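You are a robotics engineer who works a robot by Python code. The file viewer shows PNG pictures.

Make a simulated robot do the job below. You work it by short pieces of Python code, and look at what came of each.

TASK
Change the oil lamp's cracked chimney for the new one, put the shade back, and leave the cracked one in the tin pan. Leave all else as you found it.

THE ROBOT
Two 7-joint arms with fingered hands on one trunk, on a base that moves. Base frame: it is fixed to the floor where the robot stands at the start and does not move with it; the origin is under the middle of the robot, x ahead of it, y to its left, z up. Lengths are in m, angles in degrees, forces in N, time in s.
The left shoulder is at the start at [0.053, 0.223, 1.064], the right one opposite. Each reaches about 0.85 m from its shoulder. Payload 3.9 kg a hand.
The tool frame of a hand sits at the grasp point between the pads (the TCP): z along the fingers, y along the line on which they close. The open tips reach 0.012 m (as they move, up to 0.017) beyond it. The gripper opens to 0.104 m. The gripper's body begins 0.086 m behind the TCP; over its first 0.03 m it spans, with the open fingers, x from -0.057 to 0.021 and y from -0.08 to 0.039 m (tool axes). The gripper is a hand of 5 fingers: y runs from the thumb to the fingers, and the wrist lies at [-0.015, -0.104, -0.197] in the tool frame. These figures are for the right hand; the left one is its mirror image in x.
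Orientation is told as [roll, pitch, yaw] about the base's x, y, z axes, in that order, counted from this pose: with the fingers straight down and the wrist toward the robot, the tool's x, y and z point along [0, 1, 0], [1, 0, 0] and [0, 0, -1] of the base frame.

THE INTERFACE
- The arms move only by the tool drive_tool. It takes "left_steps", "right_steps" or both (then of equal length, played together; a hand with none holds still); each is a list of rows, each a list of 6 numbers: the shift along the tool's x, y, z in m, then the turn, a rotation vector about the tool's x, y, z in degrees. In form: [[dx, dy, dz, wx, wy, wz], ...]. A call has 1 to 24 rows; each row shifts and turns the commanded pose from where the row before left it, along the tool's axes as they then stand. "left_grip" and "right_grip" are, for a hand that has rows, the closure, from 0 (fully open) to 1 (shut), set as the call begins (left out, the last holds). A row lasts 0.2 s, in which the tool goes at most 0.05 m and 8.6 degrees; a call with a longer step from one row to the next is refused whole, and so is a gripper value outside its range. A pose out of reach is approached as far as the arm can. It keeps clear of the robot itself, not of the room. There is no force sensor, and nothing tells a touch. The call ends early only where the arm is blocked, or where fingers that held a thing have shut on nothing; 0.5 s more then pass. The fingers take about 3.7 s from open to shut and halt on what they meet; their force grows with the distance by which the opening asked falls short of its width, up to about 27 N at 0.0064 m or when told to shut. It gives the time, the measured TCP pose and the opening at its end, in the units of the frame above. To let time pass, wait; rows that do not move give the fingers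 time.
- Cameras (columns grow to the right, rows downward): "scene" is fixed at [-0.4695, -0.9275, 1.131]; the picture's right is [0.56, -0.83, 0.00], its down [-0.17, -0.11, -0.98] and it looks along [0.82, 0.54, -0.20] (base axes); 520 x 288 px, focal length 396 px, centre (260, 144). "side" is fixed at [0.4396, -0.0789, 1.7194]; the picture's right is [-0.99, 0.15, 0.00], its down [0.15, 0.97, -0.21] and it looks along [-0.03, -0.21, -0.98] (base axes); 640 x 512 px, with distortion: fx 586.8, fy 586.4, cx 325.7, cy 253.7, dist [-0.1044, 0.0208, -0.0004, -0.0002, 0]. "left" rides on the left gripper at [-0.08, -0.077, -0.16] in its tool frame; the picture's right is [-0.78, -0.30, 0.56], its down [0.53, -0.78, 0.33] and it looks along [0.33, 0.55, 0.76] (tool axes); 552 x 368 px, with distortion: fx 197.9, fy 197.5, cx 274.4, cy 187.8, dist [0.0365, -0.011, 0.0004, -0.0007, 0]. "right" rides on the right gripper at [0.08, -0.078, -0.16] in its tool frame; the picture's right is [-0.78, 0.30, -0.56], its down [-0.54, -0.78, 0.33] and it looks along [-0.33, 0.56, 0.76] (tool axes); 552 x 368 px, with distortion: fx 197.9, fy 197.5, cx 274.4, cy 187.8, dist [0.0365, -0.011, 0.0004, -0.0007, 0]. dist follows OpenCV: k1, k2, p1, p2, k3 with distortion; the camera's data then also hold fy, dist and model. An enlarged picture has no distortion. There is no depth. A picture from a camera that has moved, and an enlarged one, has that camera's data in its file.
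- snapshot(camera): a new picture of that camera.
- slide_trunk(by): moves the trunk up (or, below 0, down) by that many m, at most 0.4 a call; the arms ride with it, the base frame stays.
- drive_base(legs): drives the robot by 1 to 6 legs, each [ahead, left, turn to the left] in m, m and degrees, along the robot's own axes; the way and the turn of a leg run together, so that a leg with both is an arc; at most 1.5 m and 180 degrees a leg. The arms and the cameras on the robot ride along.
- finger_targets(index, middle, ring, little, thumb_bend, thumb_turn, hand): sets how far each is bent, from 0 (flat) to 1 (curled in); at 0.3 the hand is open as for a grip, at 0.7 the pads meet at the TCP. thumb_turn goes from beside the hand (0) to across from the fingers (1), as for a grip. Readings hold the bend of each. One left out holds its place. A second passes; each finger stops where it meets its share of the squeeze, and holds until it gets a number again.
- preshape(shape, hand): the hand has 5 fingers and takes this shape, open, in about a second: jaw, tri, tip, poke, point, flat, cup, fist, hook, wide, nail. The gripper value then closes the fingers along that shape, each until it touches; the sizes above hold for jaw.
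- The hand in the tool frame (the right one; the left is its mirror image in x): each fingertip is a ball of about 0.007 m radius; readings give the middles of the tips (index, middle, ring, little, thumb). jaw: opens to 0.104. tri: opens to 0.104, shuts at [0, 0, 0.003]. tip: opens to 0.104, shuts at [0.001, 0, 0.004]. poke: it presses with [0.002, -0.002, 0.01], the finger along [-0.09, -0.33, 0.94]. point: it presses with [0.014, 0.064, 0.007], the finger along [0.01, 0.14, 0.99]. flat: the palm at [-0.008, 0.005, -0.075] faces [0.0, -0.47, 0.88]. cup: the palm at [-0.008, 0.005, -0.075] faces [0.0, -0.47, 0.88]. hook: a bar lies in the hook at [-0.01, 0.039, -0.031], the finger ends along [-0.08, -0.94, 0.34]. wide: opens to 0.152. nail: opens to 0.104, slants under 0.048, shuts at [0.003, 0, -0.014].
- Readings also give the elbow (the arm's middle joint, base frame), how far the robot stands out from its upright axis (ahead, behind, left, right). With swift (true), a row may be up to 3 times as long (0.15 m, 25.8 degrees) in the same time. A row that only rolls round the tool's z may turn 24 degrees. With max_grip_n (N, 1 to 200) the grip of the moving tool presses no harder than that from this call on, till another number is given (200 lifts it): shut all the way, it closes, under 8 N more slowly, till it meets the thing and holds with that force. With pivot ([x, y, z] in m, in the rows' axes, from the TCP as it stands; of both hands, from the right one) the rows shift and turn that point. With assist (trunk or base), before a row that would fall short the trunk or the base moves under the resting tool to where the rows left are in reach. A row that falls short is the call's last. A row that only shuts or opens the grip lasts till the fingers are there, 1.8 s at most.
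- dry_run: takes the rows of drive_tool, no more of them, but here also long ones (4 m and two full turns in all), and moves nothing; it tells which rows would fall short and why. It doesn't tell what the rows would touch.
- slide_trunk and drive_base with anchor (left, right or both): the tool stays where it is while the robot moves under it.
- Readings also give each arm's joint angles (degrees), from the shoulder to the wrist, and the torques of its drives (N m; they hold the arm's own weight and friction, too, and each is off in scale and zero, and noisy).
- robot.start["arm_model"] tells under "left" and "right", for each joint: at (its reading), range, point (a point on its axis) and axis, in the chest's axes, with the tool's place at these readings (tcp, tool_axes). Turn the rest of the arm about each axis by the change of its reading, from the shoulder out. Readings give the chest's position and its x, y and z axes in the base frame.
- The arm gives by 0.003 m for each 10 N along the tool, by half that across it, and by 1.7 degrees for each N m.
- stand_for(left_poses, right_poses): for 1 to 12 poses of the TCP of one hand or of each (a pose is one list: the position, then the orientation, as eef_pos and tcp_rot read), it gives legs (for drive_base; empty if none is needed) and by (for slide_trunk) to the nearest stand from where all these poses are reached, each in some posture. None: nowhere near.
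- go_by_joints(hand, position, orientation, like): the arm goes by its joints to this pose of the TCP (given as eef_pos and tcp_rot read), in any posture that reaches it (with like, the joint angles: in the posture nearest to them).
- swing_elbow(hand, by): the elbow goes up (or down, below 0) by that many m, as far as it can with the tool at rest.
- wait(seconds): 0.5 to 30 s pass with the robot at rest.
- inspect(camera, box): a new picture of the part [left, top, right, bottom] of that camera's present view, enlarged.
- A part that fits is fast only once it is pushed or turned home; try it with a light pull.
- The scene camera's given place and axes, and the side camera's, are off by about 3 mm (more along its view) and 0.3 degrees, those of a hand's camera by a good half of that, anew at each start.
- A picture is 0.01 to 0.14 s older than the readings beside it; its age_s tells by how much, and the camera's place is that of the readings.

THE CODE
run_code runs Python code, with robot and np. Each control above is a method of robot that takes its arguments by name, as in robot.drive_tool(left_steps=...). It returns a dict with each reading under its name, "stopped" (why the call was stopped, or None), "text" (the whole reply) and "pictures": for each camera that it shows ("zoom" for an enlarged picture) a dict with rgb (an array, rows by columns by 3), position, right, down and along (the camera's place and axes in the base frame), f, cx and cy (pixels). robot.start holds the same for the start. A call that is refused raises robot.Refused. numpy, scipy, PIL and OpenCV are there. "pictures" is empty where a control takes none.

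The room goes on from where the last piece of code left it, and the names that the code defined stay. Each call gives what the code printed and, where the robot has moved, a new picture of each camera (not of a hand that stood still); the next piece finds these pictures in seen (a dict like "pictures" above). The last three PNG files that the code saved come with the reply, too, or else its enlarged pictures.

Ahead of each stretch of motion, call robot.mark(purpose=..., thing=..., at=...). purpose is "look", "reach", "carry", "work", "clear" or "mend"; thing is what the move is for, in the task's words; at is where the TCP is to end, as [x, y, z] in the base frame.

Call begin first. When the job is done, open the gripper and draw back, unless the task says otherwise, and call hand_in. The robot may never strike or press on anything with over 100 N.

Request:
begin()

```text
The code runs in /workdir/runs/start0.
clock: 0.0
left_eef_pos: [0.4967, -0.084, 1.1144]
left_tcp_rot: [0.1, 0.0, 0.1]
left_opening: 0.1035
left_shape: jaw
left_bend: [0.3, 0.3, 0.3, 0.3, 0.3, 0.97]
left_fingertips: [[-0.0063, 0.0585, 0.003], [0.0116, 0.0587, 0.0044], [0.0283, 0.0599, -0.0008], [0.0439, 0.0566, -0.0194], [0.0003, -0.0585, 0.0018]]
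left_joint angles: [111.3, -3.4, -57.6, 79.6, 56.8, -115.2, 68.3]
left_joint torques: [15.46, 1.86, 5.57, 0.14, -0.74, 0.26, -0.04]
left_elbow: [0.3709, 0.187, 1.1456]
right_eef_pos: [0.3406, -0.4493, 1.0268]
right_tcp_rot: [0.1, 0.1, 0.0]
right_opening: 0.1038
right_shape: jaw
right_bend: [0.3, 0.3, 0.3, 0.3, 0.3, 0.97]
right_fingertips: [[0.0058, 0.0587, 0.0032], [-0.0107, 0.0584, 0.0043], [-0.0282, 0.0587, 0.0002], [-0.0428, 0.057, -0.0188], [0.0002, -0.0587, 0.0018]]
right_joint angles: [53.8, 125.9, -31.9, 121.9, 113.8, -55.7, 11.5]
right_joint torques: [1.36, 8.23, 6.17, -4.11, -0.09, 0.81, 0.02]
right_elbow: [-0.0655, -0.4935, 1.2048]
trunk travel left (down, up): [-0.187, 0.205]
robot x, y, heading: [-0.002, -0.0008, -0.0]
stands out: [0.573, 0.42, 0.282, 0.568]
chest position: [0.0134, -0.0026, 1.0702]
chest axes: [[0.9886, 0.0004, -0.1504], [0.0, 1.0, 0.0024], [0.1504, -0.0023, 0.9886]]
at 0 s; pictures: scene, right, left, side
```

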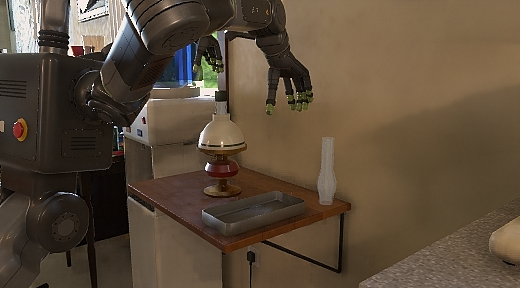

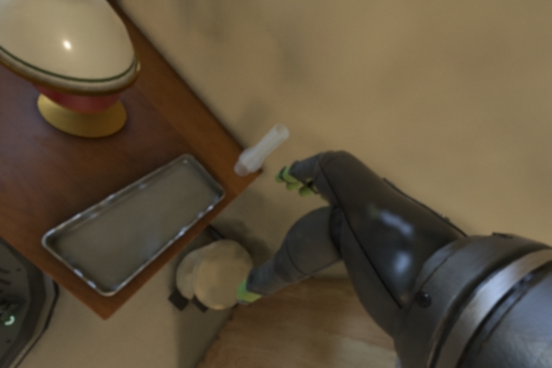

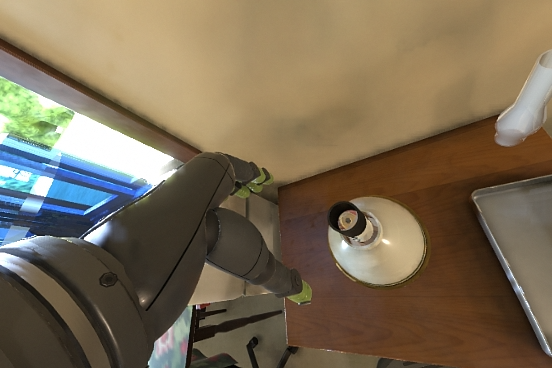

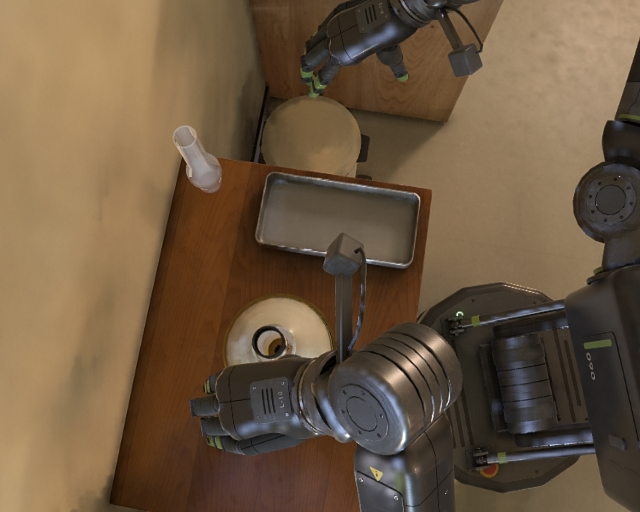

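```python
from PIL import Image
import cv2
S=robot.start
print(S.keys())
print(S['arm_model'])
for c,p in S['pictures'].items(): print(c,{k:v for k,v in p.items() if k!='rgb'})
def zoom(cam,box,name):
    r=robot.inspect(camera=cam,box=box)
    p=r['pictures']['zoom']
    Image.fromarray(p['rgb']).save(name+'.png')
    print(name,p['rgb'].shape,{k:v for k,v in p.items() if k!='rgb'})
    return p
z1=zoom('scene',[170,80,280,205],'z1')
z2=zoom('side',[210,275,350,400],'z2')
z3=zoom('left',[310,180,440,300],'z3')
```

```text
dict_keys(['stopped', 'text', 'clock', 'left_eef_pos', 'left_tcp_rot', 'left_opening', 'left_shape', 'left_bend', 'left_fingertips', 'left_joint angles', 'left_joint torques', 'left_elbow', 'right_eef_pos', 'right_tcp_rot', 'right_opening', 'right_shape', 'right_bend', 'right_fingertips', 'right_joint angles', 'right_joint torques', 'right_elbow', 'trunk travel left (down, up)', 'robot x, y, heading', 'stands out', 'chest position', 'chest axes', 'pictures', 'arm_model'])
{'left': {'at': [111.35, -3.41, -57.62, 79.62, 56.84, -115.22, 68.32], 'range': [[-66.0, 170.0], [-23.0, 147.0], [-147.0, 147.0], [2.0, 144.0], [-164.0, 164.0], [-115.0, 115.0], [-172.0, 172.0]], 'point': [[0.0393, 0.1561, 0.0002], [0.0393, 0.2256, 0.0], [0.1307, 0.2198, 0.0358], [0.339, 0.1894, 0.1289], [0.3513, 0.1102, 0.1866], [0.3367, -0.0623, 0.2977], [0.376, -0.0624, 0.2592]], 'axis': [[-0.0004, -1.0, 0.0023], [-0.3646, 0.0023, 0.9312], [-0.9295, 0.0589, -0.3641], [0.2781, -0.5366, -0.7967], [0.0709, 0.8386, -0.54], [-0.6498, -0.3719, -0.6629], [-0.7149, 0.0027, 0.6992]], 'slides': [False, False, False, False, False, False, False], 'tcp': [0.4696, -0.078, 0.1184], 'tool_axes': [[0.0, 1.0, -0.0038], [0.9887, 0.0005, 0.1501], [0.1501, -0.0038, -0.9887]]}, 'right': {'at': [53.8, 125.9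, -31.87, 121.88, 113.75, -55.74, 11.47], 'range': [[-66.0, 170.0], [-23.0, 147.0], [-147.0, 147.0], [2.0, 144.0], [-164.0, 164.0], [-115.0, 115.0], [-172.0, 172.0]], 'point': [[0.0392, -0.151, 0.0009], [0.0392, -0.2205, 0.0011], [-0.0074, -0.3, 0.0352], [-0.0991, -0.4917, 0.1237], [-0.0045, -0.4928, 0.1521], [0.1948, -0.4589, 0.1901], [0.2341, -0.459, 0.1517]], 'axis': [[-0.0004, -1.0, 0.0023], [-0.59, -0.0017, -0.8074], [-0.4738, -0.809, 0.3479], [-0.2437, 0.5001, 0.831], [0.9688, 0.1649, 0.1849], [0.139, -0.9795, 0.1456], [0.715, -0.0024, -0.6992]], 'slides': [False, False, False, False, False, False, False], 'tcp': [0.3276, -0.4445, 0.0108], 'tool_axes': [[0.0, 1.0, -0.0035], [0.9887, 0.0005, 0.1502], [0.1502, -0.0034, -0.9886]]}}
scene {'position': array([-0.4695, -0.9275,  1.131 ]), 'right': array([ 0.555 , -0.8318,  0.    ]), 'down': array([-0.1655, -0.1104, -0.98  ]), 'along': array([ 0.8152,  0.5439, -0.1989]), 'f': 395.6, 'cx': 260.0, 'cy': 144.0, 'age_s': 0.089}
right {'position': array([ 0.2619, -0.3698,  1.1882]), 'right': array([ 0.2973, -0.7766,  0.5555]), 'down': array([-0.7769, -0.535 , -0.332 ]), 'along': array([ 0.5551, -0.3328, -0.7623]), 'f': 197.9, 'cx': 274.4, 'cy': 187.8, 'fy': 197.5, 'dist': array([ 0.0365, -0.011 ,  0.0004, -0.0007,  0.    ]), 'model': 'radial', 'age_s': 0.028}
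left {'position': array([ 0.4198, -0.1622,  1.2753]), 'right': array([-0.2967, -0.7757, -0.5571]), 'down': array([-0.7771,  0.5351, -0.3313]), 'along': array([ 0.555 ,  0.3345, -0.7616]), 'f': 197.9, 'cx': 274.4, 'cy': 187.8, 'fy': 197.5, 'dist': array([ 0.0365, -0.011 ,  0.0004, -0.0007,  0.    ]), 'model': 'radial', 'age_s': 0.035}
side {'position': array([ 0.4396, -0.0789,  1.7194]), 'right': array([-0.9883,  0.1522,  0.    ]), 'down': array([ 0.1487,  0.9655, -0.2136]), 'along': array([-0.0325, -0.2111, -0.9769]), 'f': 586.8, 'cx': 325.7, 'cy': 253.7, 'fy': 586.4, 'dist': array([-0.1044,  0.0208, -0.0004, -0.0002,  0.    ]), 'model': 'radial', 'age_s': 0.098}
z1 (288, 520, 3) {'position': array([-0.4695, -0.9275,  1.131 ]), 'right': array([ 0.555 , -0.8318,  0.    ]), 'down': array([-0.1655, -0.1104, -0.98  ]), 'along': array([ 0.8152,  0.5439, -0.1989]), 'f': 911.5, 'cx': 340.6, 'cy': 147.5, 'age_s': 0.089}
z2 (512, 640, 3) {'position': array([ 0.4396, -0.0789,  1.7194]), 'right': array([-0.9883,  0.1522,  0.    ]), 'down': array([ 0.1487,  0.9655, -0.2136]), 'along': array([-0.0325, -0.2111, -0.9769]), 'f': 2371.2, 'cx': 506.6, 'cy': -86.2, 'age_s': 0.098}
z3 (372, 552, 3) {'position': array([ 0.4198, -0.1622,  1.2753]), 'right': array([-0.2967, -0.7757, -0.5571]), 'down': array([-0.7771,  0.5351, -0.3313]), 'along': array([ 0.555 ,  0.3345, -0.7616]), 'f': 619.4, 'cx': -34.0, 'cy': 24.3, 'age_s': 0.035}
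at 0 s; pictures: z1.png, z2.png, z3.png
```

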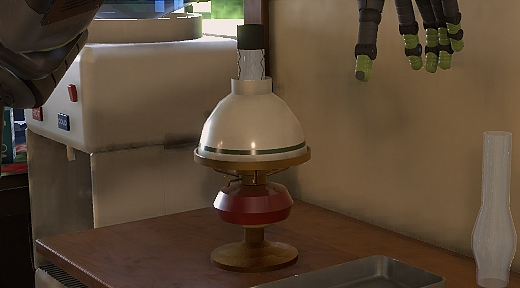

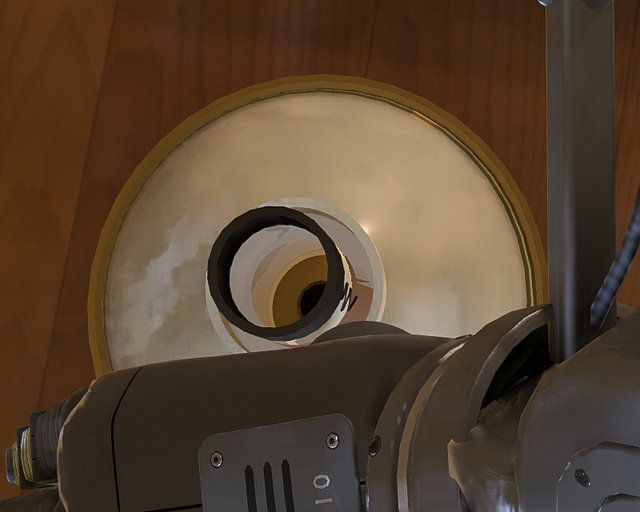

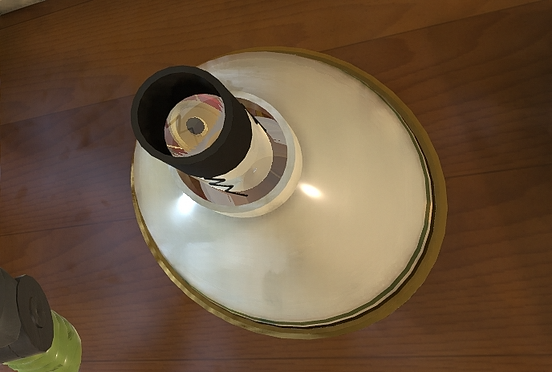

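```python
z4=zoom('scene',[190,85,255,135],'z4')
z5=zoom('scene',[190,135,255,200],'z5')
z6=zoom('scene',[300,132,355,210],'z6')
```

```text
z4 (288, 520, 3) {'position': array([-0.4695, -0.9275,  1.131 ]), 'right': array([ 0.555 , -0.8318,  0.    ]), 'down': array([-0.1655, -0.1104, -0.98  ]), 'along': array([ 0.8152,  0.5439, -0.1989]), 'f': 2278.9, 'cx': 476.0, 'cy': 339.8, 'age_s': 0.089}
z5 (288, 520, 3) {'position': array([-0.4695, -0.9275,  1.131 ]), 'right': array([ 0.555 , -0.8318,  0.    ]), 'down': array([-0.1655, -0.1104, -0.98  ]), 'along': array([ 0.8152,  0.5439, -0.1989]), 'f': 1753.0, 'cx': 426.2, 'cy': 39.9, 'age_s': 0.089}
z6 (288, 520, 3) {'position': array([-0.4695, -0.9275,  1.131 ]), 'right': array([ 0.555 , -0.8318,  0.    ]), 'down': array([-0.1655, -0.1104, -0.98  ]), 'along': array([ 0.8152,  0.5439, -0.1989]), 'f': 1460.8, 'cx': 10.8, 'cy': 44.3, 'age_s': 0.089}
at 0 s; pictures: z4.png, z5.png, z6.png
```

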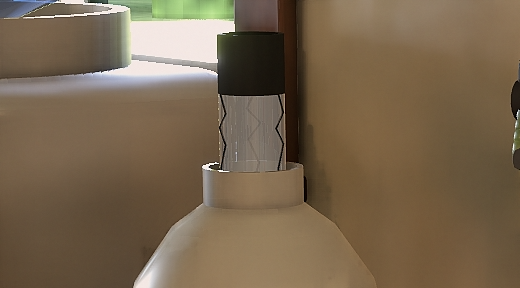

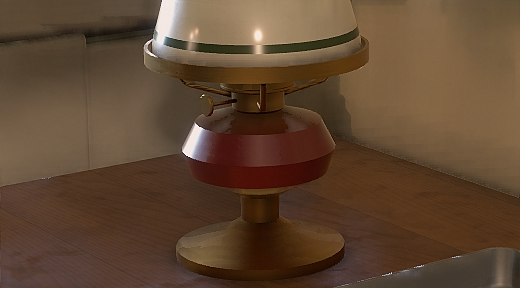

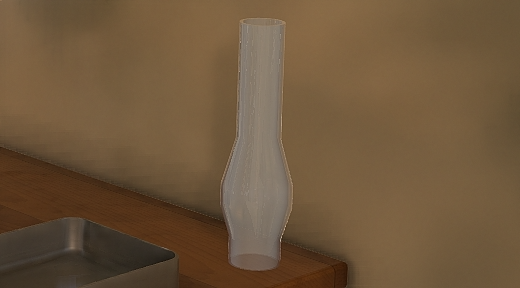

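```python
z7=zoom('side',[150,110,250,210],'z7')
z8=zoom('right',[0,0,170,150],'z8')
z9=zoom('right',[215,105,305,190],'z9')
```

```text
z7 (512, 640, 3) {'position': array([ 0.4396, -0.0789,  1.7194]), 'right': array([-0.9883,  0.1522,  0.    ]), 'down': array([ 0.1487,  0.9655, -0.2136]), 'along': array([-0.0325, -0.2111, -0.9769]), 'f': 2939.1, 'cx': 956.7, 'cy': 731.3, 'age_s': 0.098}
z8 (372, 552, 3) {'position': array([ 0.2619, -0.3698,  1.1882]), 'right': array([ 0.2973, -0.7766,  0.5555]), 'down': array([-0.7769, -0.535 , -0.332 ]), 'along': array([ 0.5551, -0.3328, -0.7623]), 'f': 497.7, 'cx': 695.1, 'cy': 464.9, 'age_s': 0.028}
z9 (372, 552, 3) {'position': array([ 0.2619, -0.3698,  1.1882]), 'right': array([ 0.2973, -0.7766,  0.5555]), 'down': array([-0.7769, -0.535 , -0.332 ]), 'along': array([ 0.5551, -0.3328, -0.7623]), 'f': 869.8, 'cx': 338.6, 'cy': 362.6, 'age_s': 0.028}
at 0 s; pictures: z7.png, z8.png, z9.png
```

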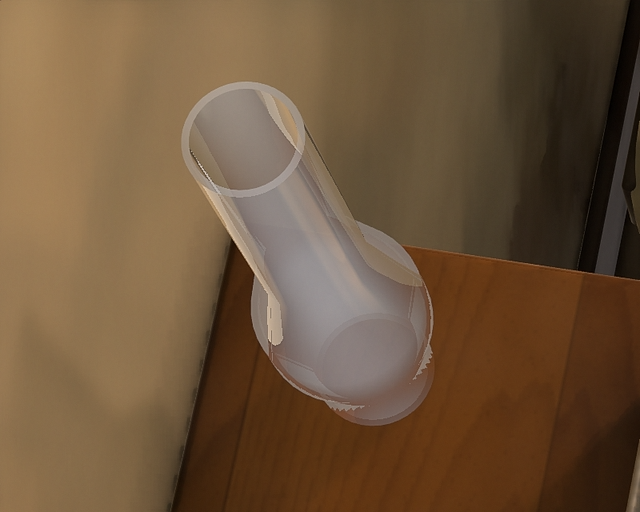

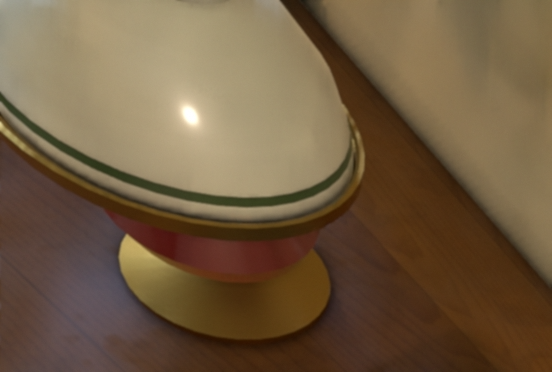

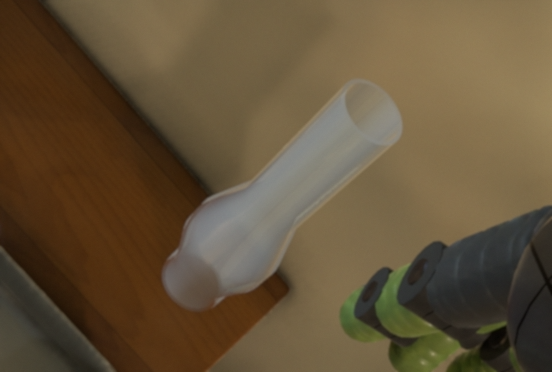

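```python
from scipy.spatial.transform import Rotation as Rot
from scipy.optimize import least_squares
np.set_printoptions(precision=4,suppress=True,linewidth=150)
def KD(p):
    K=np.array([[p['f'],0,p['cx']],[0,p.get('fy',p['f']),p['cy']],[0,0,1.]])
    return K,np.array(p.get('dist',np.zeros(5)),float)
def ray(p,uv):
    K,D=KD(p)
    n=cv2.undistortPoints(np.array([[uv]],float),K,D)[0,0]
    d=n[0]*np.array(p['right'])+n[1]*np.array(p['down'])+np.array(p['along'])
    return np.array(p['position']),d/np.linalg.norm(d)
def proj(p,X):
    X=np.atleast_2d(X)-p['position']
    c=np.stack([X@p['right'],X@p['down'],X@p['along']],1)
    K,D=KD(p)
    return cv2.projectPoints(c,np.zeros(3),np.zeros(3),K,D)[0][:,0]
def tri(*obs):
    A=np.zeros((3,3));b=np.zeros(3);rs=[ray(p,uv) for p,uv in obs]
    for o,d in rs:
        M=np.eye(3)-np.outer(d,d);A+=M;b+=M@o
    X=np.linalg.solve(A,b)
    return X,[round(float(np.linalg.norm(np.cross(X-o,d))),4) for o,d in rs]
def onz(p,uv,z):
    o,d=ray(p,uv);return o+d*(z-o[2])/d[2]
P0=S['pictures']
print('old top',tri((z4,(250.5,34)),(z2,(276,273)),(z3,(180,117))))
print('neck top',tri((z4,(252.5,167)),(z2,(295,282))))
print('new top',tri((z6,(262,21)),(z7,(243,139)),(z9,(373,113))))
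print('new bottom',tri((z6,(254,261)),(z7,(378,370)),(z9,(191,281))))
print('corner wall right',tri((z6,(347,263)),(z7,(231,233)),(z9,(290,290))))
print('corner near right',tri((P0['scene'],(224,245)),(P0['side'],(432,189)),(P0['right'],(106,318))))
print('corner near left',tri((P0['scene'],(127,184)),(P0['left'],(287,345))))
```

```text
old top (array([ 0.4975, -0.1316,  1.0475]), [0.0029, 0.0006, 0.003])
neck top (array([ 0.4979, -0.1342,  0.9751]), [0.0003, 0.0003])
new top (array([ 0.5925, -0.4586,  0.9179]), [0.0007, 0.0006, 0.0009])
new bottom (array([ 0.5921, -0.458 ,  0.7165]), [0.0017, 0.0009, 0.0019])
corner wall right (array([ 0.6384, -0.5215,  0.7126]), [0.0013, 0.0013, 0.0015])
corner near right (array([ 0.1989, -0.3821,  0.7166]), [0.0015, 0.0022, 0.0016])
corner near left (array([0.3838, 0.2087, 0.7158]), [0.0022, 0.0022])
at 0 s; pictures: none, as the robot has not moved
```

```python
ZT=0.716
def prof(p,uvL,uvR,axis):
    # silhouette pair -> height and radius, lateral offset
    out=[]
    for uv in (uvL,uvR):
        o,d=ray(p,uv)
        t=((np.array(axis)-o[:2])@d[:2])/(d[:2]@d[:2])
        X=o+t*d
        n=np.array([d[1],-d[0]]);n/=np.linalg.norm(n)
        out.append((X[2],(X[:2]-axis)@n))
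    return 'z %.4f r %.4f off %.4f'%((out[0][0]+out[1][0])/2,(out[1][1]-out[0][1])/2,(out[1][1]+out[0][1])/2)
L=np.array([0.4977,-0.133]);N=np.array([0.5923,-0.4583])
for nm,a,b in [('top',(217,34),(284,34)),('soot',(218,93),(285,93)),('neck top',(202,167),(303,167)),('neck bot',(203,204),(304,204)),('sh',(168,232),(338,232)),('sh',(136,280),(373,280))]:
    print(nm,prof(z4,a,b,L))
for nm,a,b in [('sh',(161,2),(352,2)),('sh',(154,33),(359,33)),('ring top',(143,46),(369,46)),('ring bot',(144,60),(369,60)),('font',(182,150),(335,150)),('foot',(176,248),(344,248)),('burner',(232,95),(284,95))]:
    print(nm,prof(z5,a,b,L))
for nm,a,b in [('top',(239,21),(285,21)),('neck',(236,138),(281,140)),('b',(223,178),(291,180)),('b',(220,200),(293,202)),('b',(228,238),(281,240)),('bot',(228,260),(280,262))]:
    print(nm,prof(z6,a,b,N))
sd=P0['side']
for nm,uv in [('wall right',(183,154)),('near right',(432,189)),('wall left',(110,503)),('near',(418,315))]:
    print(nm,onz(sd,uv,ZT))
za=zoom('side',[240,155,440,285],'za')
zb=zoom('scene',[190,180,315,245],'zb')
zc=zoom('right',[30,140,240,310],'zc')
```

```text
top z 1.0476 r 0.0181 off 0.0017
soot z 1.0156 r 0.0182 off 0.0016
neck top z 0.9751 r 0.0276 off 0.0014
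neck bot z 0.9546 r 0.0277 off 0.0016
sh z 0.9392 r 0.0467 off 0.0011
sh z 0.9126 r 0.0653 off 0.0016
sh z 0.9068 r 0.0685 off 0.0020
sh z 0.8841 r 0.0738 off 0.0016
ring top z 0.8748 r 0.0814 off 0.0011
ring bot z 0.8644 r 0.0812 off 0.0013
font z 0.7963 r 0.0559 off 0.0012
foot z 0.7214 r 0.0620 off 0.0009
burner z 0.8372 r 0.0189 off 0.0014
top z 0.9179 r 0.0180 off 0.0010
neck z 0.8208 r 0.0180 off 0.0014
b z 0.7872 r 0.0273 off 0.0013
b z 0.7686 r 0.0294 off 0.0015
b z 0.7360 r 0.0215 off 0.0010
bot z 0.7170 r 0.0211 off 0.0012
wall right [ 0.6365 -0.5207  0.716 ]
near right [ 0.1987 -0.3846  0.716 ]
wall left [0.8224 0.067  0.716 ]
near [ 0.2659 -0.165   0.716 ]
za (512, 640, 3) {'position': array([ 0.4396, -0.0789,  1.7194]), 'right': array([-0.9883,  0.1522,  0.    ]), 'down': array([ 0.1487,  0.9655, -0.2136]), 'along': array([-0.0325, -0.2111, -0.9769]), 'f': 1865.9, 'cx': 273.9, 'cy': 364.1, 'age_s': 0.098}
zb (288, 520, 3) {'position': array([-0.4695, -0.9275,  1.131 ]), 'right': array([ 0.555 , -0.8318,  0.    ]), 'down': array([-0.1655, -0.1104, -0.98  ]), 'along': array([ 0.8152,  0.5439, -0.1989]), 'f': 1645.8, 'cx': 291.2, 'cy': -141.0, 'age_s': 0.089}
zc (372, 552, 3) {'position': array([ 0.2619, -0.3698,  1.1882]), 'right': array([ 0.2973, -0.7766,  0.5555]), 'down': array([-0.7769, -0.535 , -0.332 ]), 'along': array([ 0.5551, -0.3328, -0.7623]), 'f': 437.2, 'cx': 574.9, 'cy': 105.3, 'age_s': 0.028}
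at 0 s; pictures: za.png, zb.png, zc.png
```

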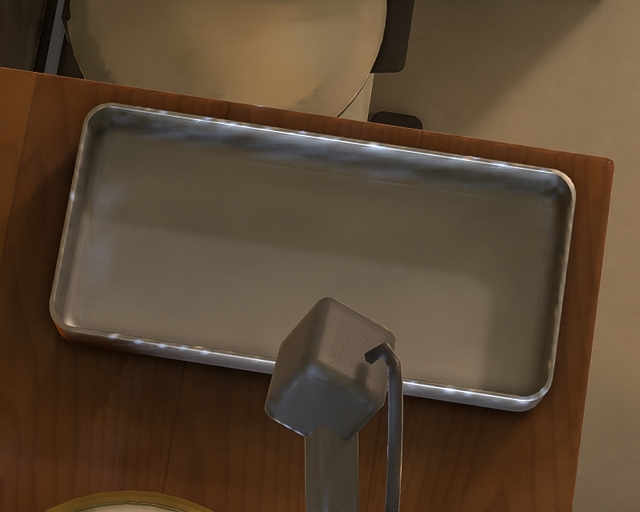

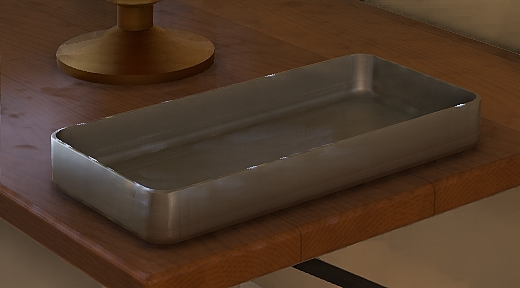

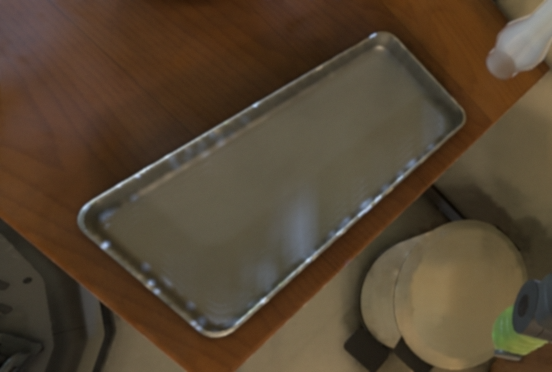

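```python
from scipy.ndimage import map_coordinates, gaussian_filter
def circ(c,r,a=None,ax=(0,0,1)):
    a=np.radians(np.arange(0,360,4)) if a is None else np.asarray(a)
    ax=np.array(ax,float);ax/=np.linalg.norm(ax)
    e1=np.cross([0,1,0],ax);e1/=np.linalg.norm(e1);e2=np.cross(ax,e1)
    return np.array(c)+r*(np.outer(np.cos(a),e1)+np.outer(np.sin(a),e2))
def overlay(p,curves,name,s=2):
    im=cv2.resize(p['rgb'],None,fx=s,fy=s,interpolation=cv2.INTER_CUBIC).copy()
    for C in curves:
        for u in proj(p,C):
            if np.all(np.abs(u)<3000): cv2.circle(im,(int(round(u[0]*s-.5)),int(round(u[1]*s-.5))),1,(0,255,255),-1)
    Image.fromarray(im).save(name+'.png')
def fitc(p,pts,z):
    X=np.array([onz(p,u,z)[:2] for u in pts])
    r=least_squares(lambda q:np.linalg.norm(X-q[:2],axis=1)-q[2],[*X.mean(0),0.02])
    return r.x,np.abs(r.fun).max().round(4)
print('left top',fitc(z3,[(131,112),(178,66),(225,118),(185,165),(145,80),(145,150),(212,82)],1.0475))
print('side top',fitc(z2,[(208,272),(275,205),(344,275),(277,341)],1.0475))
print('left neck',fitc(z3,[(296,160),(245,212),(280,115),(200,198),(285,195)],0.975))
print('side neck',fitc(z2,[(205,290),(295,197),(385,285),(360,225),(228,343)],0.975))
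print('left ring',fitc(z3,[(447,200),(265,47),(310,338),(400,100),(410,295),(200,300),(140,225)],0.875))
print('side ring',fitc(z2,[(88,310),(320,75),(548,295),(160,140),(480,140)],0.875))
for a,b,c in [((93,108),(478,96),(466,118)),((571,176),(158,194),(218,337)),((541,399),(52,134),(79,216)),((55,323),(360,54),(384,32))]:
    print(tri((za,a),(zb,b),(zc,c)))
cs=lambda L:[circ([*L,1.0475],.018),circ([*L,.975],.0276),circ([*L,.875],.0814),circ([*L,.7214],.062)]
overlay(z3,cs(L),'o1');overlay(z2,cs(L),'o2');overlay(z8,cs(L),'o3')
```

```text
left top (array([ 0.4977, -0.1281,  0.0177]), np.float64(0.0009))
side top (array([ 0.4969, -0.132 ,  0.019 ]), np.float64(0.0001))
left neck (array([ 0.4941, -0.1314,  0.0257]), np.float64(0.0008))
side neck (array([ 0.4977, -0.133 ,  0.0275]), np.float64(0.0005))
left ring (array([ 0.4965, -0.1302,  0.081 ]), np.float64(0.0011))
side ring (array([ 0.4985, -0.133 ,  0.0809]), np.float64(0.0002))
(array([ 0.4827, -0.4444,  0.7518]), [0.0008, 0.0003, 0.0009])
(array([ 0.2317, -0.3659,  0.7517]), [0.001, 0.0009, 0.0019])
(array([ 0.27  , -0.2486,  0.751 ]), [0.0008, 0.002, 0.0021])
(array([ 0.5192, -0.3273,  0.7504]), [0.001, 0.001, 0.002])
at 0 s; pictures: o1.png, o2.png, o3.png
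```

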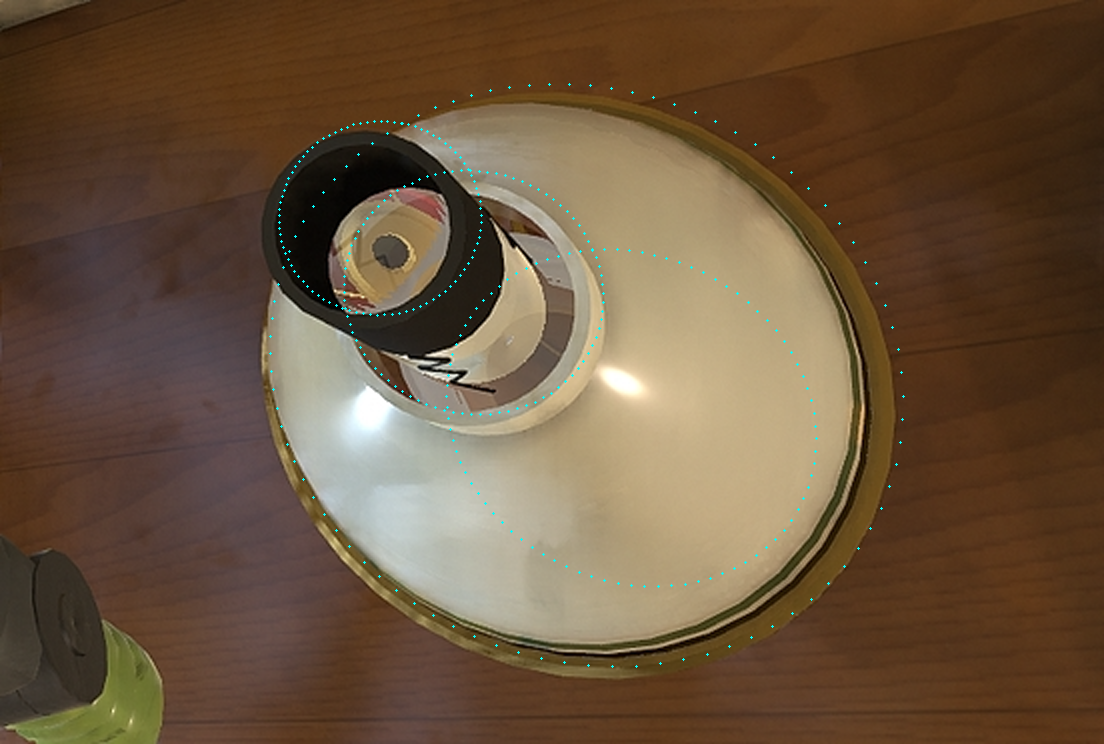

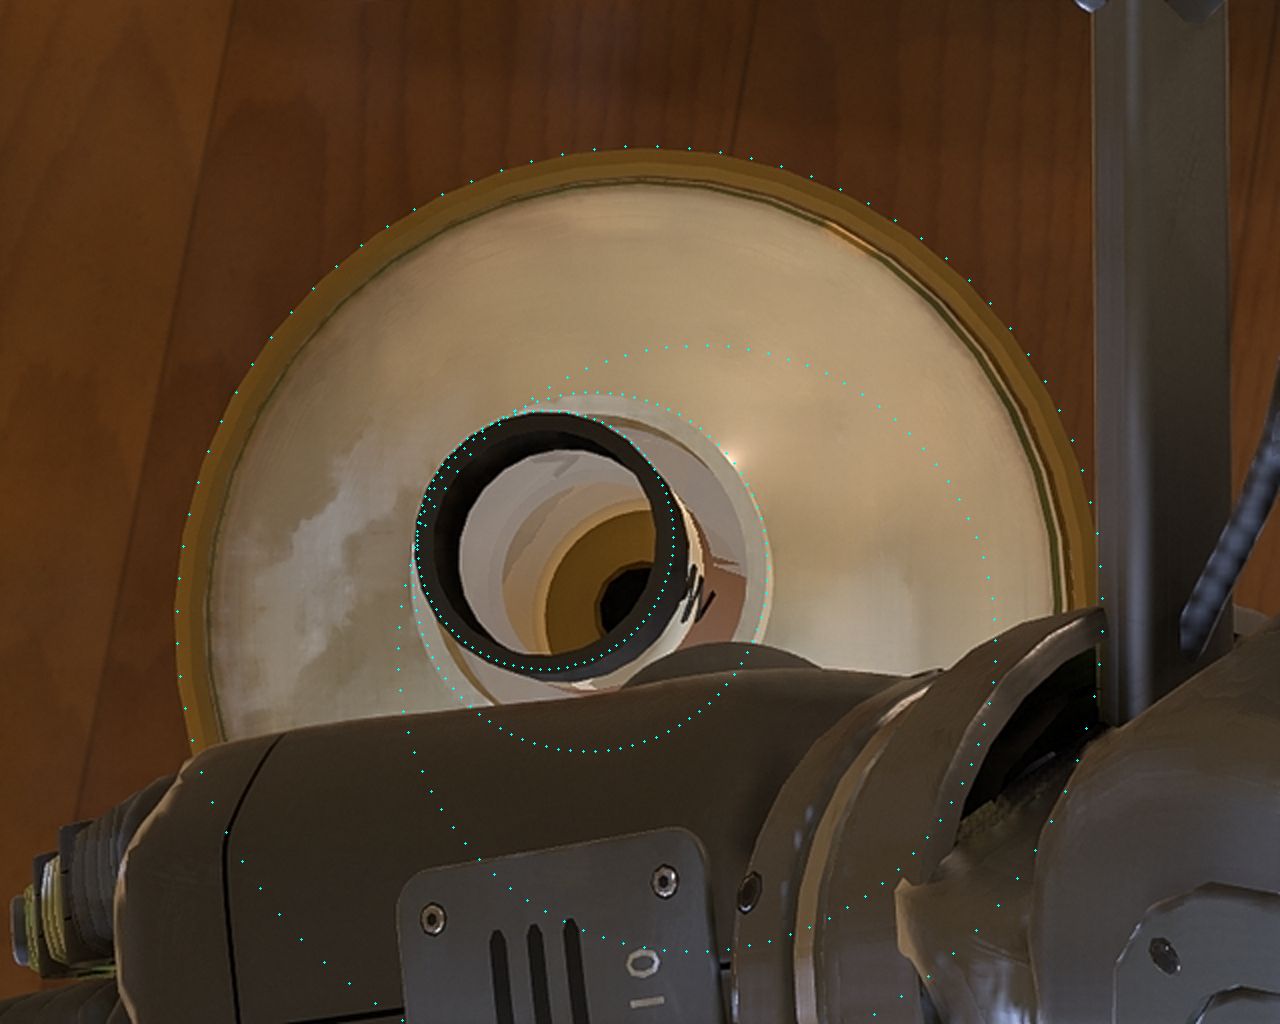

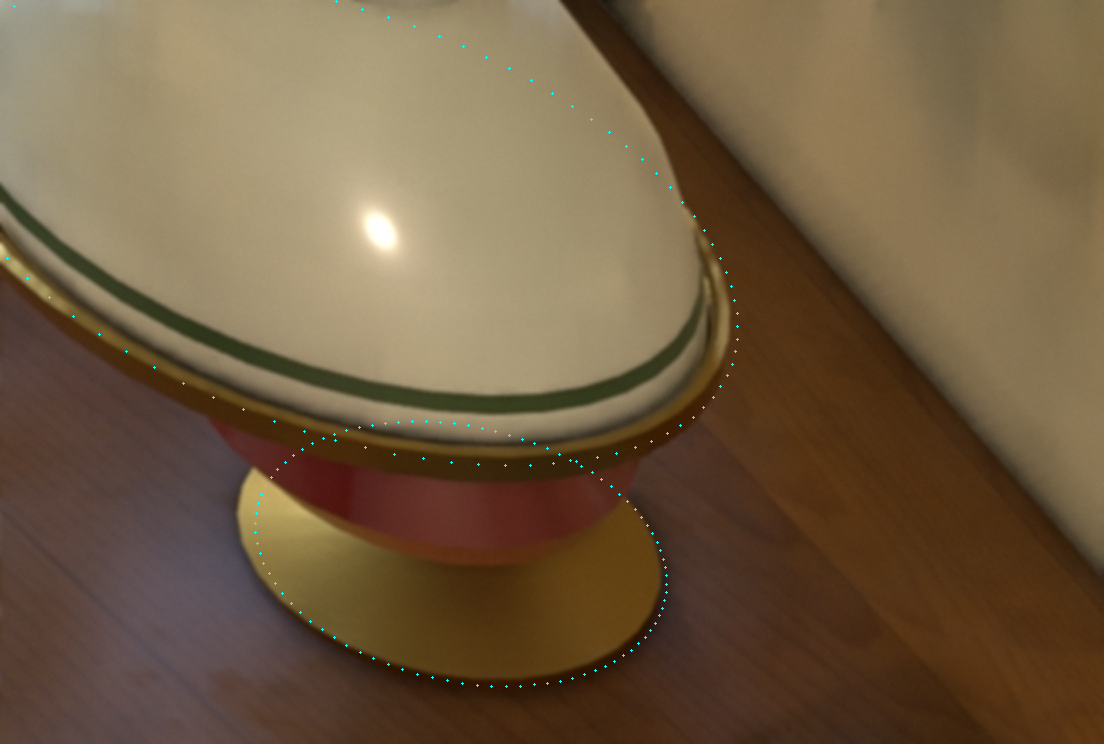

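```python
from scipy.spatial.transform import Slerp
from scipy.interpolate import PchipInterpolator
L=np.array([0.497,-0.131])
R0=np.array([[0,1,0],[1,0,0],[0,0,-1.]]).T
def e2R(e): return Rot.from_euler('xyz',e,degrees=True).as_matrix()@R0
def R2e(R): return Rot.from_matrix(R@R0.T).as_euler('xyz',degrees=True)
def ori(hand,h,th):
    h,th=np.radians([h,th])
    z=np.array([np.sin(th)*np.cos(h),np.sin(th)*np.sin(h),-np.cos(th)])
    x=np.array([np.cos(th)*np.cos(h),np.cos(th)*np.sin(h),np.sin(th)])*(1 if hand=='right' else -1)
    return np.stack([x,np.cross(z,x),z],1)
last=dict(S)
def cur(hand): return np.array(last[hand+'_eef_pos'],float),e2R(last[hand+'_tcp_rot'])
def path(start,wps,dl=0.03,da=7.0,ease=True,n=None):
    W=[start]+[(np.array(p,float),R) for p,R in wps]
    rv=np.array([Rot.from_matrix(R@W[0][1].T).as_rotvec() for p,R in W]);ps=np.array([p for p,R in W])
    c=[max(np.linalg.norm(ps[i+1]-ps[i])/dl,np.degrees(Rot.from_matrix(W[i+1][1]@W[i][1].T).magnitude())/da,1e-3) for i in range(len(W)-1)]
    s=np.r_[0,np.cumsum(c)]
    f=PchipInterpolator(s,np.c_[ps,rv])
    ss=np.linspace(0,s[-1],400);Q=f(ss);RR=Rot.from_rotvec(Q[:,3:])
    cost=np.r_[0,np.cumsum(np.maximum(np.linalg.norm(np.diff(Q[:,:3],axis=0),axis=1)/dl,np.degrees((RR[1:]*RR[:-1].inv()).magnitude())/da)+1e-9)]
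    if n is None: n=int(np.ceil(cost[-1]+(1.2 if ease and cost[-1]>2 else 0)))
    w=np.ones(n)
    if ease and n>=4: w[0]=.55;w[-1]=.4;w[-2]=.85
    Q=f(np.interp(np.cumsum(w)/w.sum()*cost[-1],cost,ss))
    return [(q[:3],Rot.from_rotvec(q[3:]).as_matrix()@W[0][1]) for q in Q]
def rows_of(start,poses):
    rows=[];p,R=start
    for q,Q in poses:
        rows.append([*map(float,R.T@(q-p)),*map(float,Rot.from_matrix(R.T@Q).as_rotvec(degrees=True))]);p,R=q,Q
    return rows
def rep(hand):
    print('t',last['clock'],'stopped',last['stopped'])
    for k in ['eef_pos','tcp_rot','opening','bend','fingertips','joint angles','joint torques','elbow']: print(' ',k,last[hand+'_'+k])
def go(hand,wps,grip=None,dl=0.03,da=7.0,start=None,**kw):
    st=start or cur(hand);rows=rows_of(st,path(st,wps,dl,da))
    for i in range(0,len(rows),24):
        a={hand+'_steps':rows[i:i+24]}
        if grip is not None:a[hand+'_grip']=grip
        r=robot.drive_tool(**a,**kw);last.update(r)
        if r['stopped']: print(r['text']);break
    rep(hand);return r
def dry(hand,wps):
    st=cur(hand);r=robot.dry_run(**{hand+'_steps':rows_of(st,[(np.array(p,float),R) for p,R in wps])});return r
for h,th in [(-90,35),(-70,35),(-50,35),(-70,40)]:
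    R=ori('left',h,th)
    r=dry('left',[([.497,-.11,1.02],R),([.497,-.126,.974],R),([.497,-.126,1.18],R),([.52,.13,1.18],R)])
    print(h,th,r['text'])
print(r.keys())
```

```text
-90 35 every row is in reach
left fingertips at the last pose, as now bent (base frame): [[0.578, 0.125, 1.181], [0.579, 0.138, 1.171], [0.58, 0.155, 1.164], [0.577, 0.178, 1.171], [0.461, 0.131, 1.179]]
-70 35 every row is in reach
left fingertips at the last pose, as now bent (base frame): [[0.577, 0.145, 1.181], [0.573, 0.158, 1.171], [0.568, 0.174, 1.164], [0.558, 0.195, 1.171], [0.465, 0.111, 1.179]]
-50 35 every row is in reach
left fingertips at the last pose, as now bent (base frame): [[0.568, 0.164, 1.181], [0.561, 0.175, 1.171], [0.551, 0.188, 1.164], [0.534, 0.204, 1.171], [0.475, 0.093, 1.179]]
-70 40 every row is in reach
left fingertips at the last pose, as now bent (base frame): [[0.576, 0.146, 1.182], [0.573, 0.158, 1.17], [0.569, 0.173, 1.162], [0.558, 0.194, 1.167], [0.465, 0.111, 1.179]]
dict_keys(['stopped', 'text', 'every row is in reach', 'left fingertips at the last pose, as now bent (base frame)', 'pictures'])
at 0 s; pictures: scene, side
```

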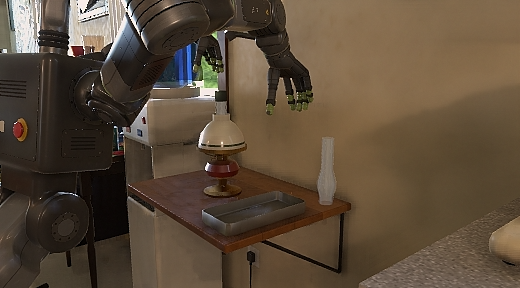

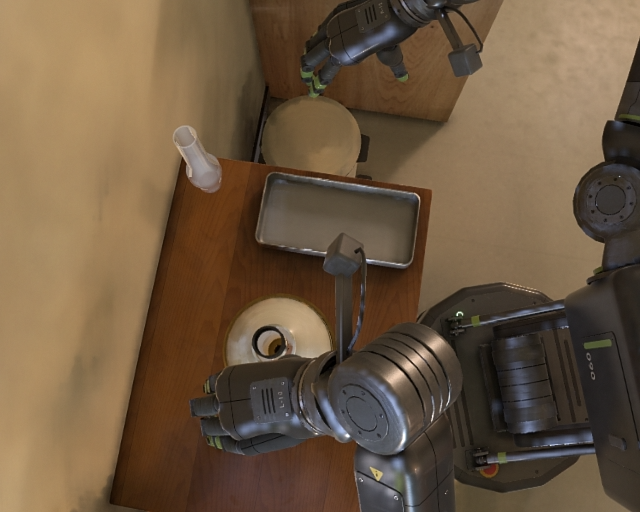

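```python
HL,TL=-80,36
RL=ori('left',HL,TL);fL=np.array([np.cos(np.radians(HL)),np.sin(np.radians(HL)),0])
GS=np.array([*L,0.974])-0.005*fL
robot.mark(purpose='reach',thing='shade',at=GS.tolist())
last.update(robot.preshape(shape='tri',hand='left'));rep('left')
go('left',[([.492,-.085,1.06],ori('left',-83,26)),(GS-0.03*RL[:,2],RL)],grip=0.15)
z1=zoom('scene',[180,65,260,135],'z1')
z2=zoom('side',[210,275,350,400],'z2')
```

```text
t 0.9 stopped None
  eef_pos [0.4969, -0.0843, 1.1145]
  tcp_rot [0.1, 0.1, 0.1]
  opening 0.1022
  bend [0.31, 0.3, 0.92, 0.92, 0.3, 0.97]
  fingertips [[-0.0081, 0.0588, 0.0033], [0.0085, 0.0589, 0.0043], [0.0246, -0.0067, -0.0492], [0.0362, -0.009, -0.0555], [0.0003, -0.0585, 0.0018]]
  joint angles [111.4, -3.5, -57.7, 79.4, 56.8, -115.2, 68.3]
  joint torques [15.82, 1.67, 5.56, 0.12, -0.76, 0.26, -0.08]
  elbow [0.3696, 0.1852, 1.144]
t 3.5 stopped None
  eef_pos [0.4929, -0.1065, 0.9991]
  tcp_rot [-36.2, -0.1, 9.9]
  opening 0.0905
  bend [0.36, 0.36, 0.95, 0.96, 0.35, 0.98]
  fingertips [[-0.0089, 0.0515, 0.0047], [0.0083, 0.0512, 0.0038], [0.0252, -0.007, -0.0556], [0.0359, -0.0075, -0.0626], [0.0008, -0.0525, 0.003]]
  joint angles [92.0, 13.9, -66.7, 110.6, 46.4, -88.6, 109.1]
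  joint torques [15.6, 0.55, 6.98, 0.91, -0.85, 0.38, -0.12]
  elbow [0.3771, 0.2844, 1.0337]
z1 (288, 520, 3) {'position': array([-0.4695, -0.9275,  1.131 ]), 'right': array([ 0.555 , -0.8318,  0.    ]), 'down': array([-0.1655, -0.1104, -0.98  ]), 'along': array([ 0.8152,  0.5439, -0.1989]), 'f': 1627.8, 'cx': 424.6, 'cy': 325.0, 'age_s': 0.117}
z2 (512, 640, 3) {'position': array([ 0.4396, -0.0789,  1.7194]), 'right': array([-0.9883,  0.1522,  0.    ]), 'down': array([ 0.1487,  0.9655, -0.2136]), 'along': array([-0.0325, -0.2111, -0.9769]), 'f': 2371.2, 'cx': 506.6, 'cy': -86.2, 'age_s': 0.059}
at 4 s; pictures: scene, left, side, z1.png, z2.png
```

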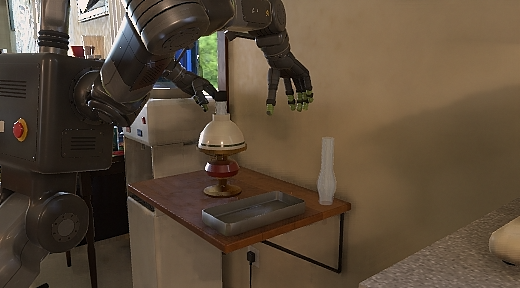

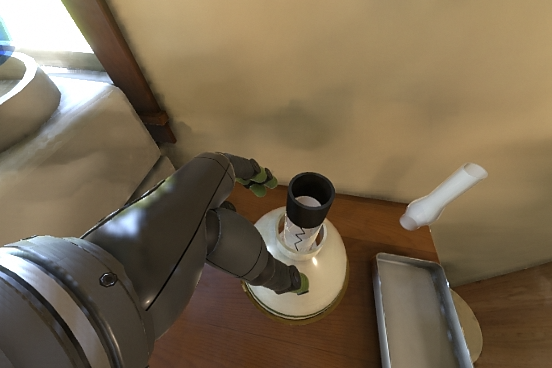

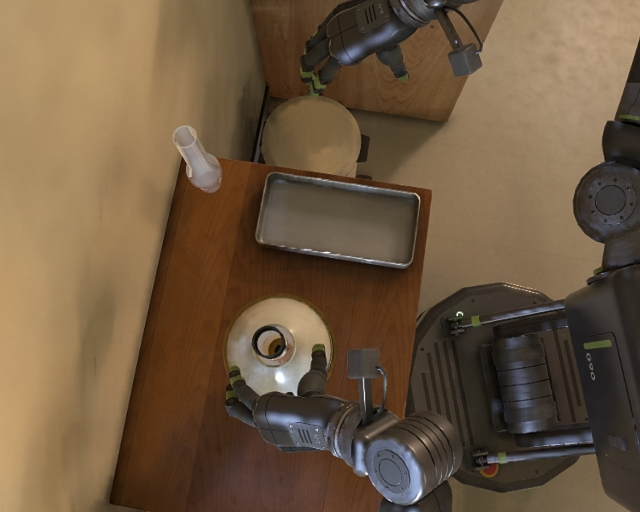

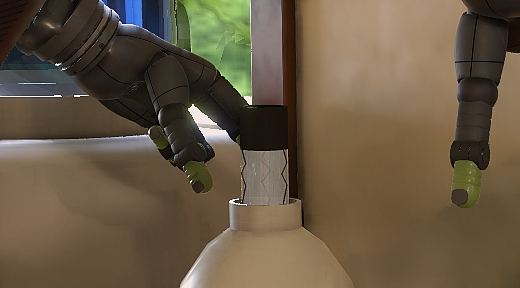

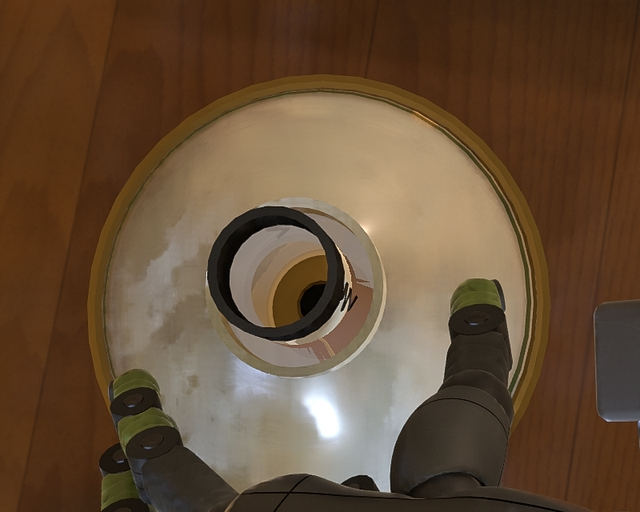

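```python
def tips(hand):
    p,R=cur(hand);return p+np.array(last[hand+'_fingertips'])@R.T
def tipc(p,hand): return [circ(t,.007,np.radians(np.arange(0,360,20)),t-p['position']) for t in tips(hand)]
z3=zoom('left',[235,160,365,310],'z3')
print(tips('left'))
overlay(z1,cs(L)+tipc(z1,'left')+tipc(z1,'right'),'o1');overlay(z2,cs(L)+tipc(z2,'left'),'o2');overlay(z3,cs(L)+tipc(z3,'left')+[circ([*L,.9546],.0276)],'o3')
```

```text
z3 (372, 552, 3) {'position': array([ 0.41  , -0.0901,  1.1754]), 'right': array([-0.1264, -0.992 ,  0.0072]), 'down': array([-0.8047,  0.0982, -0.5855]), 'along': array([ 0.5801, -0.0798, -0.8106]), 'f': 495.5, 'cx': 212.4, 'cy': 69.5, 'age_s': 0.03}
[[ 0.5453 -0.1075  1.0007]
 [ 0.5426 -0.0933  0.9912]
 [ 0.4768 -0.0553  1.0291]
 [ 0.4741 -0.0428  1.0284]
 [ 0.4414 -0.1166  0.9961]]
at 4 s; pictures: o1.png, o2.png, o3.png
```

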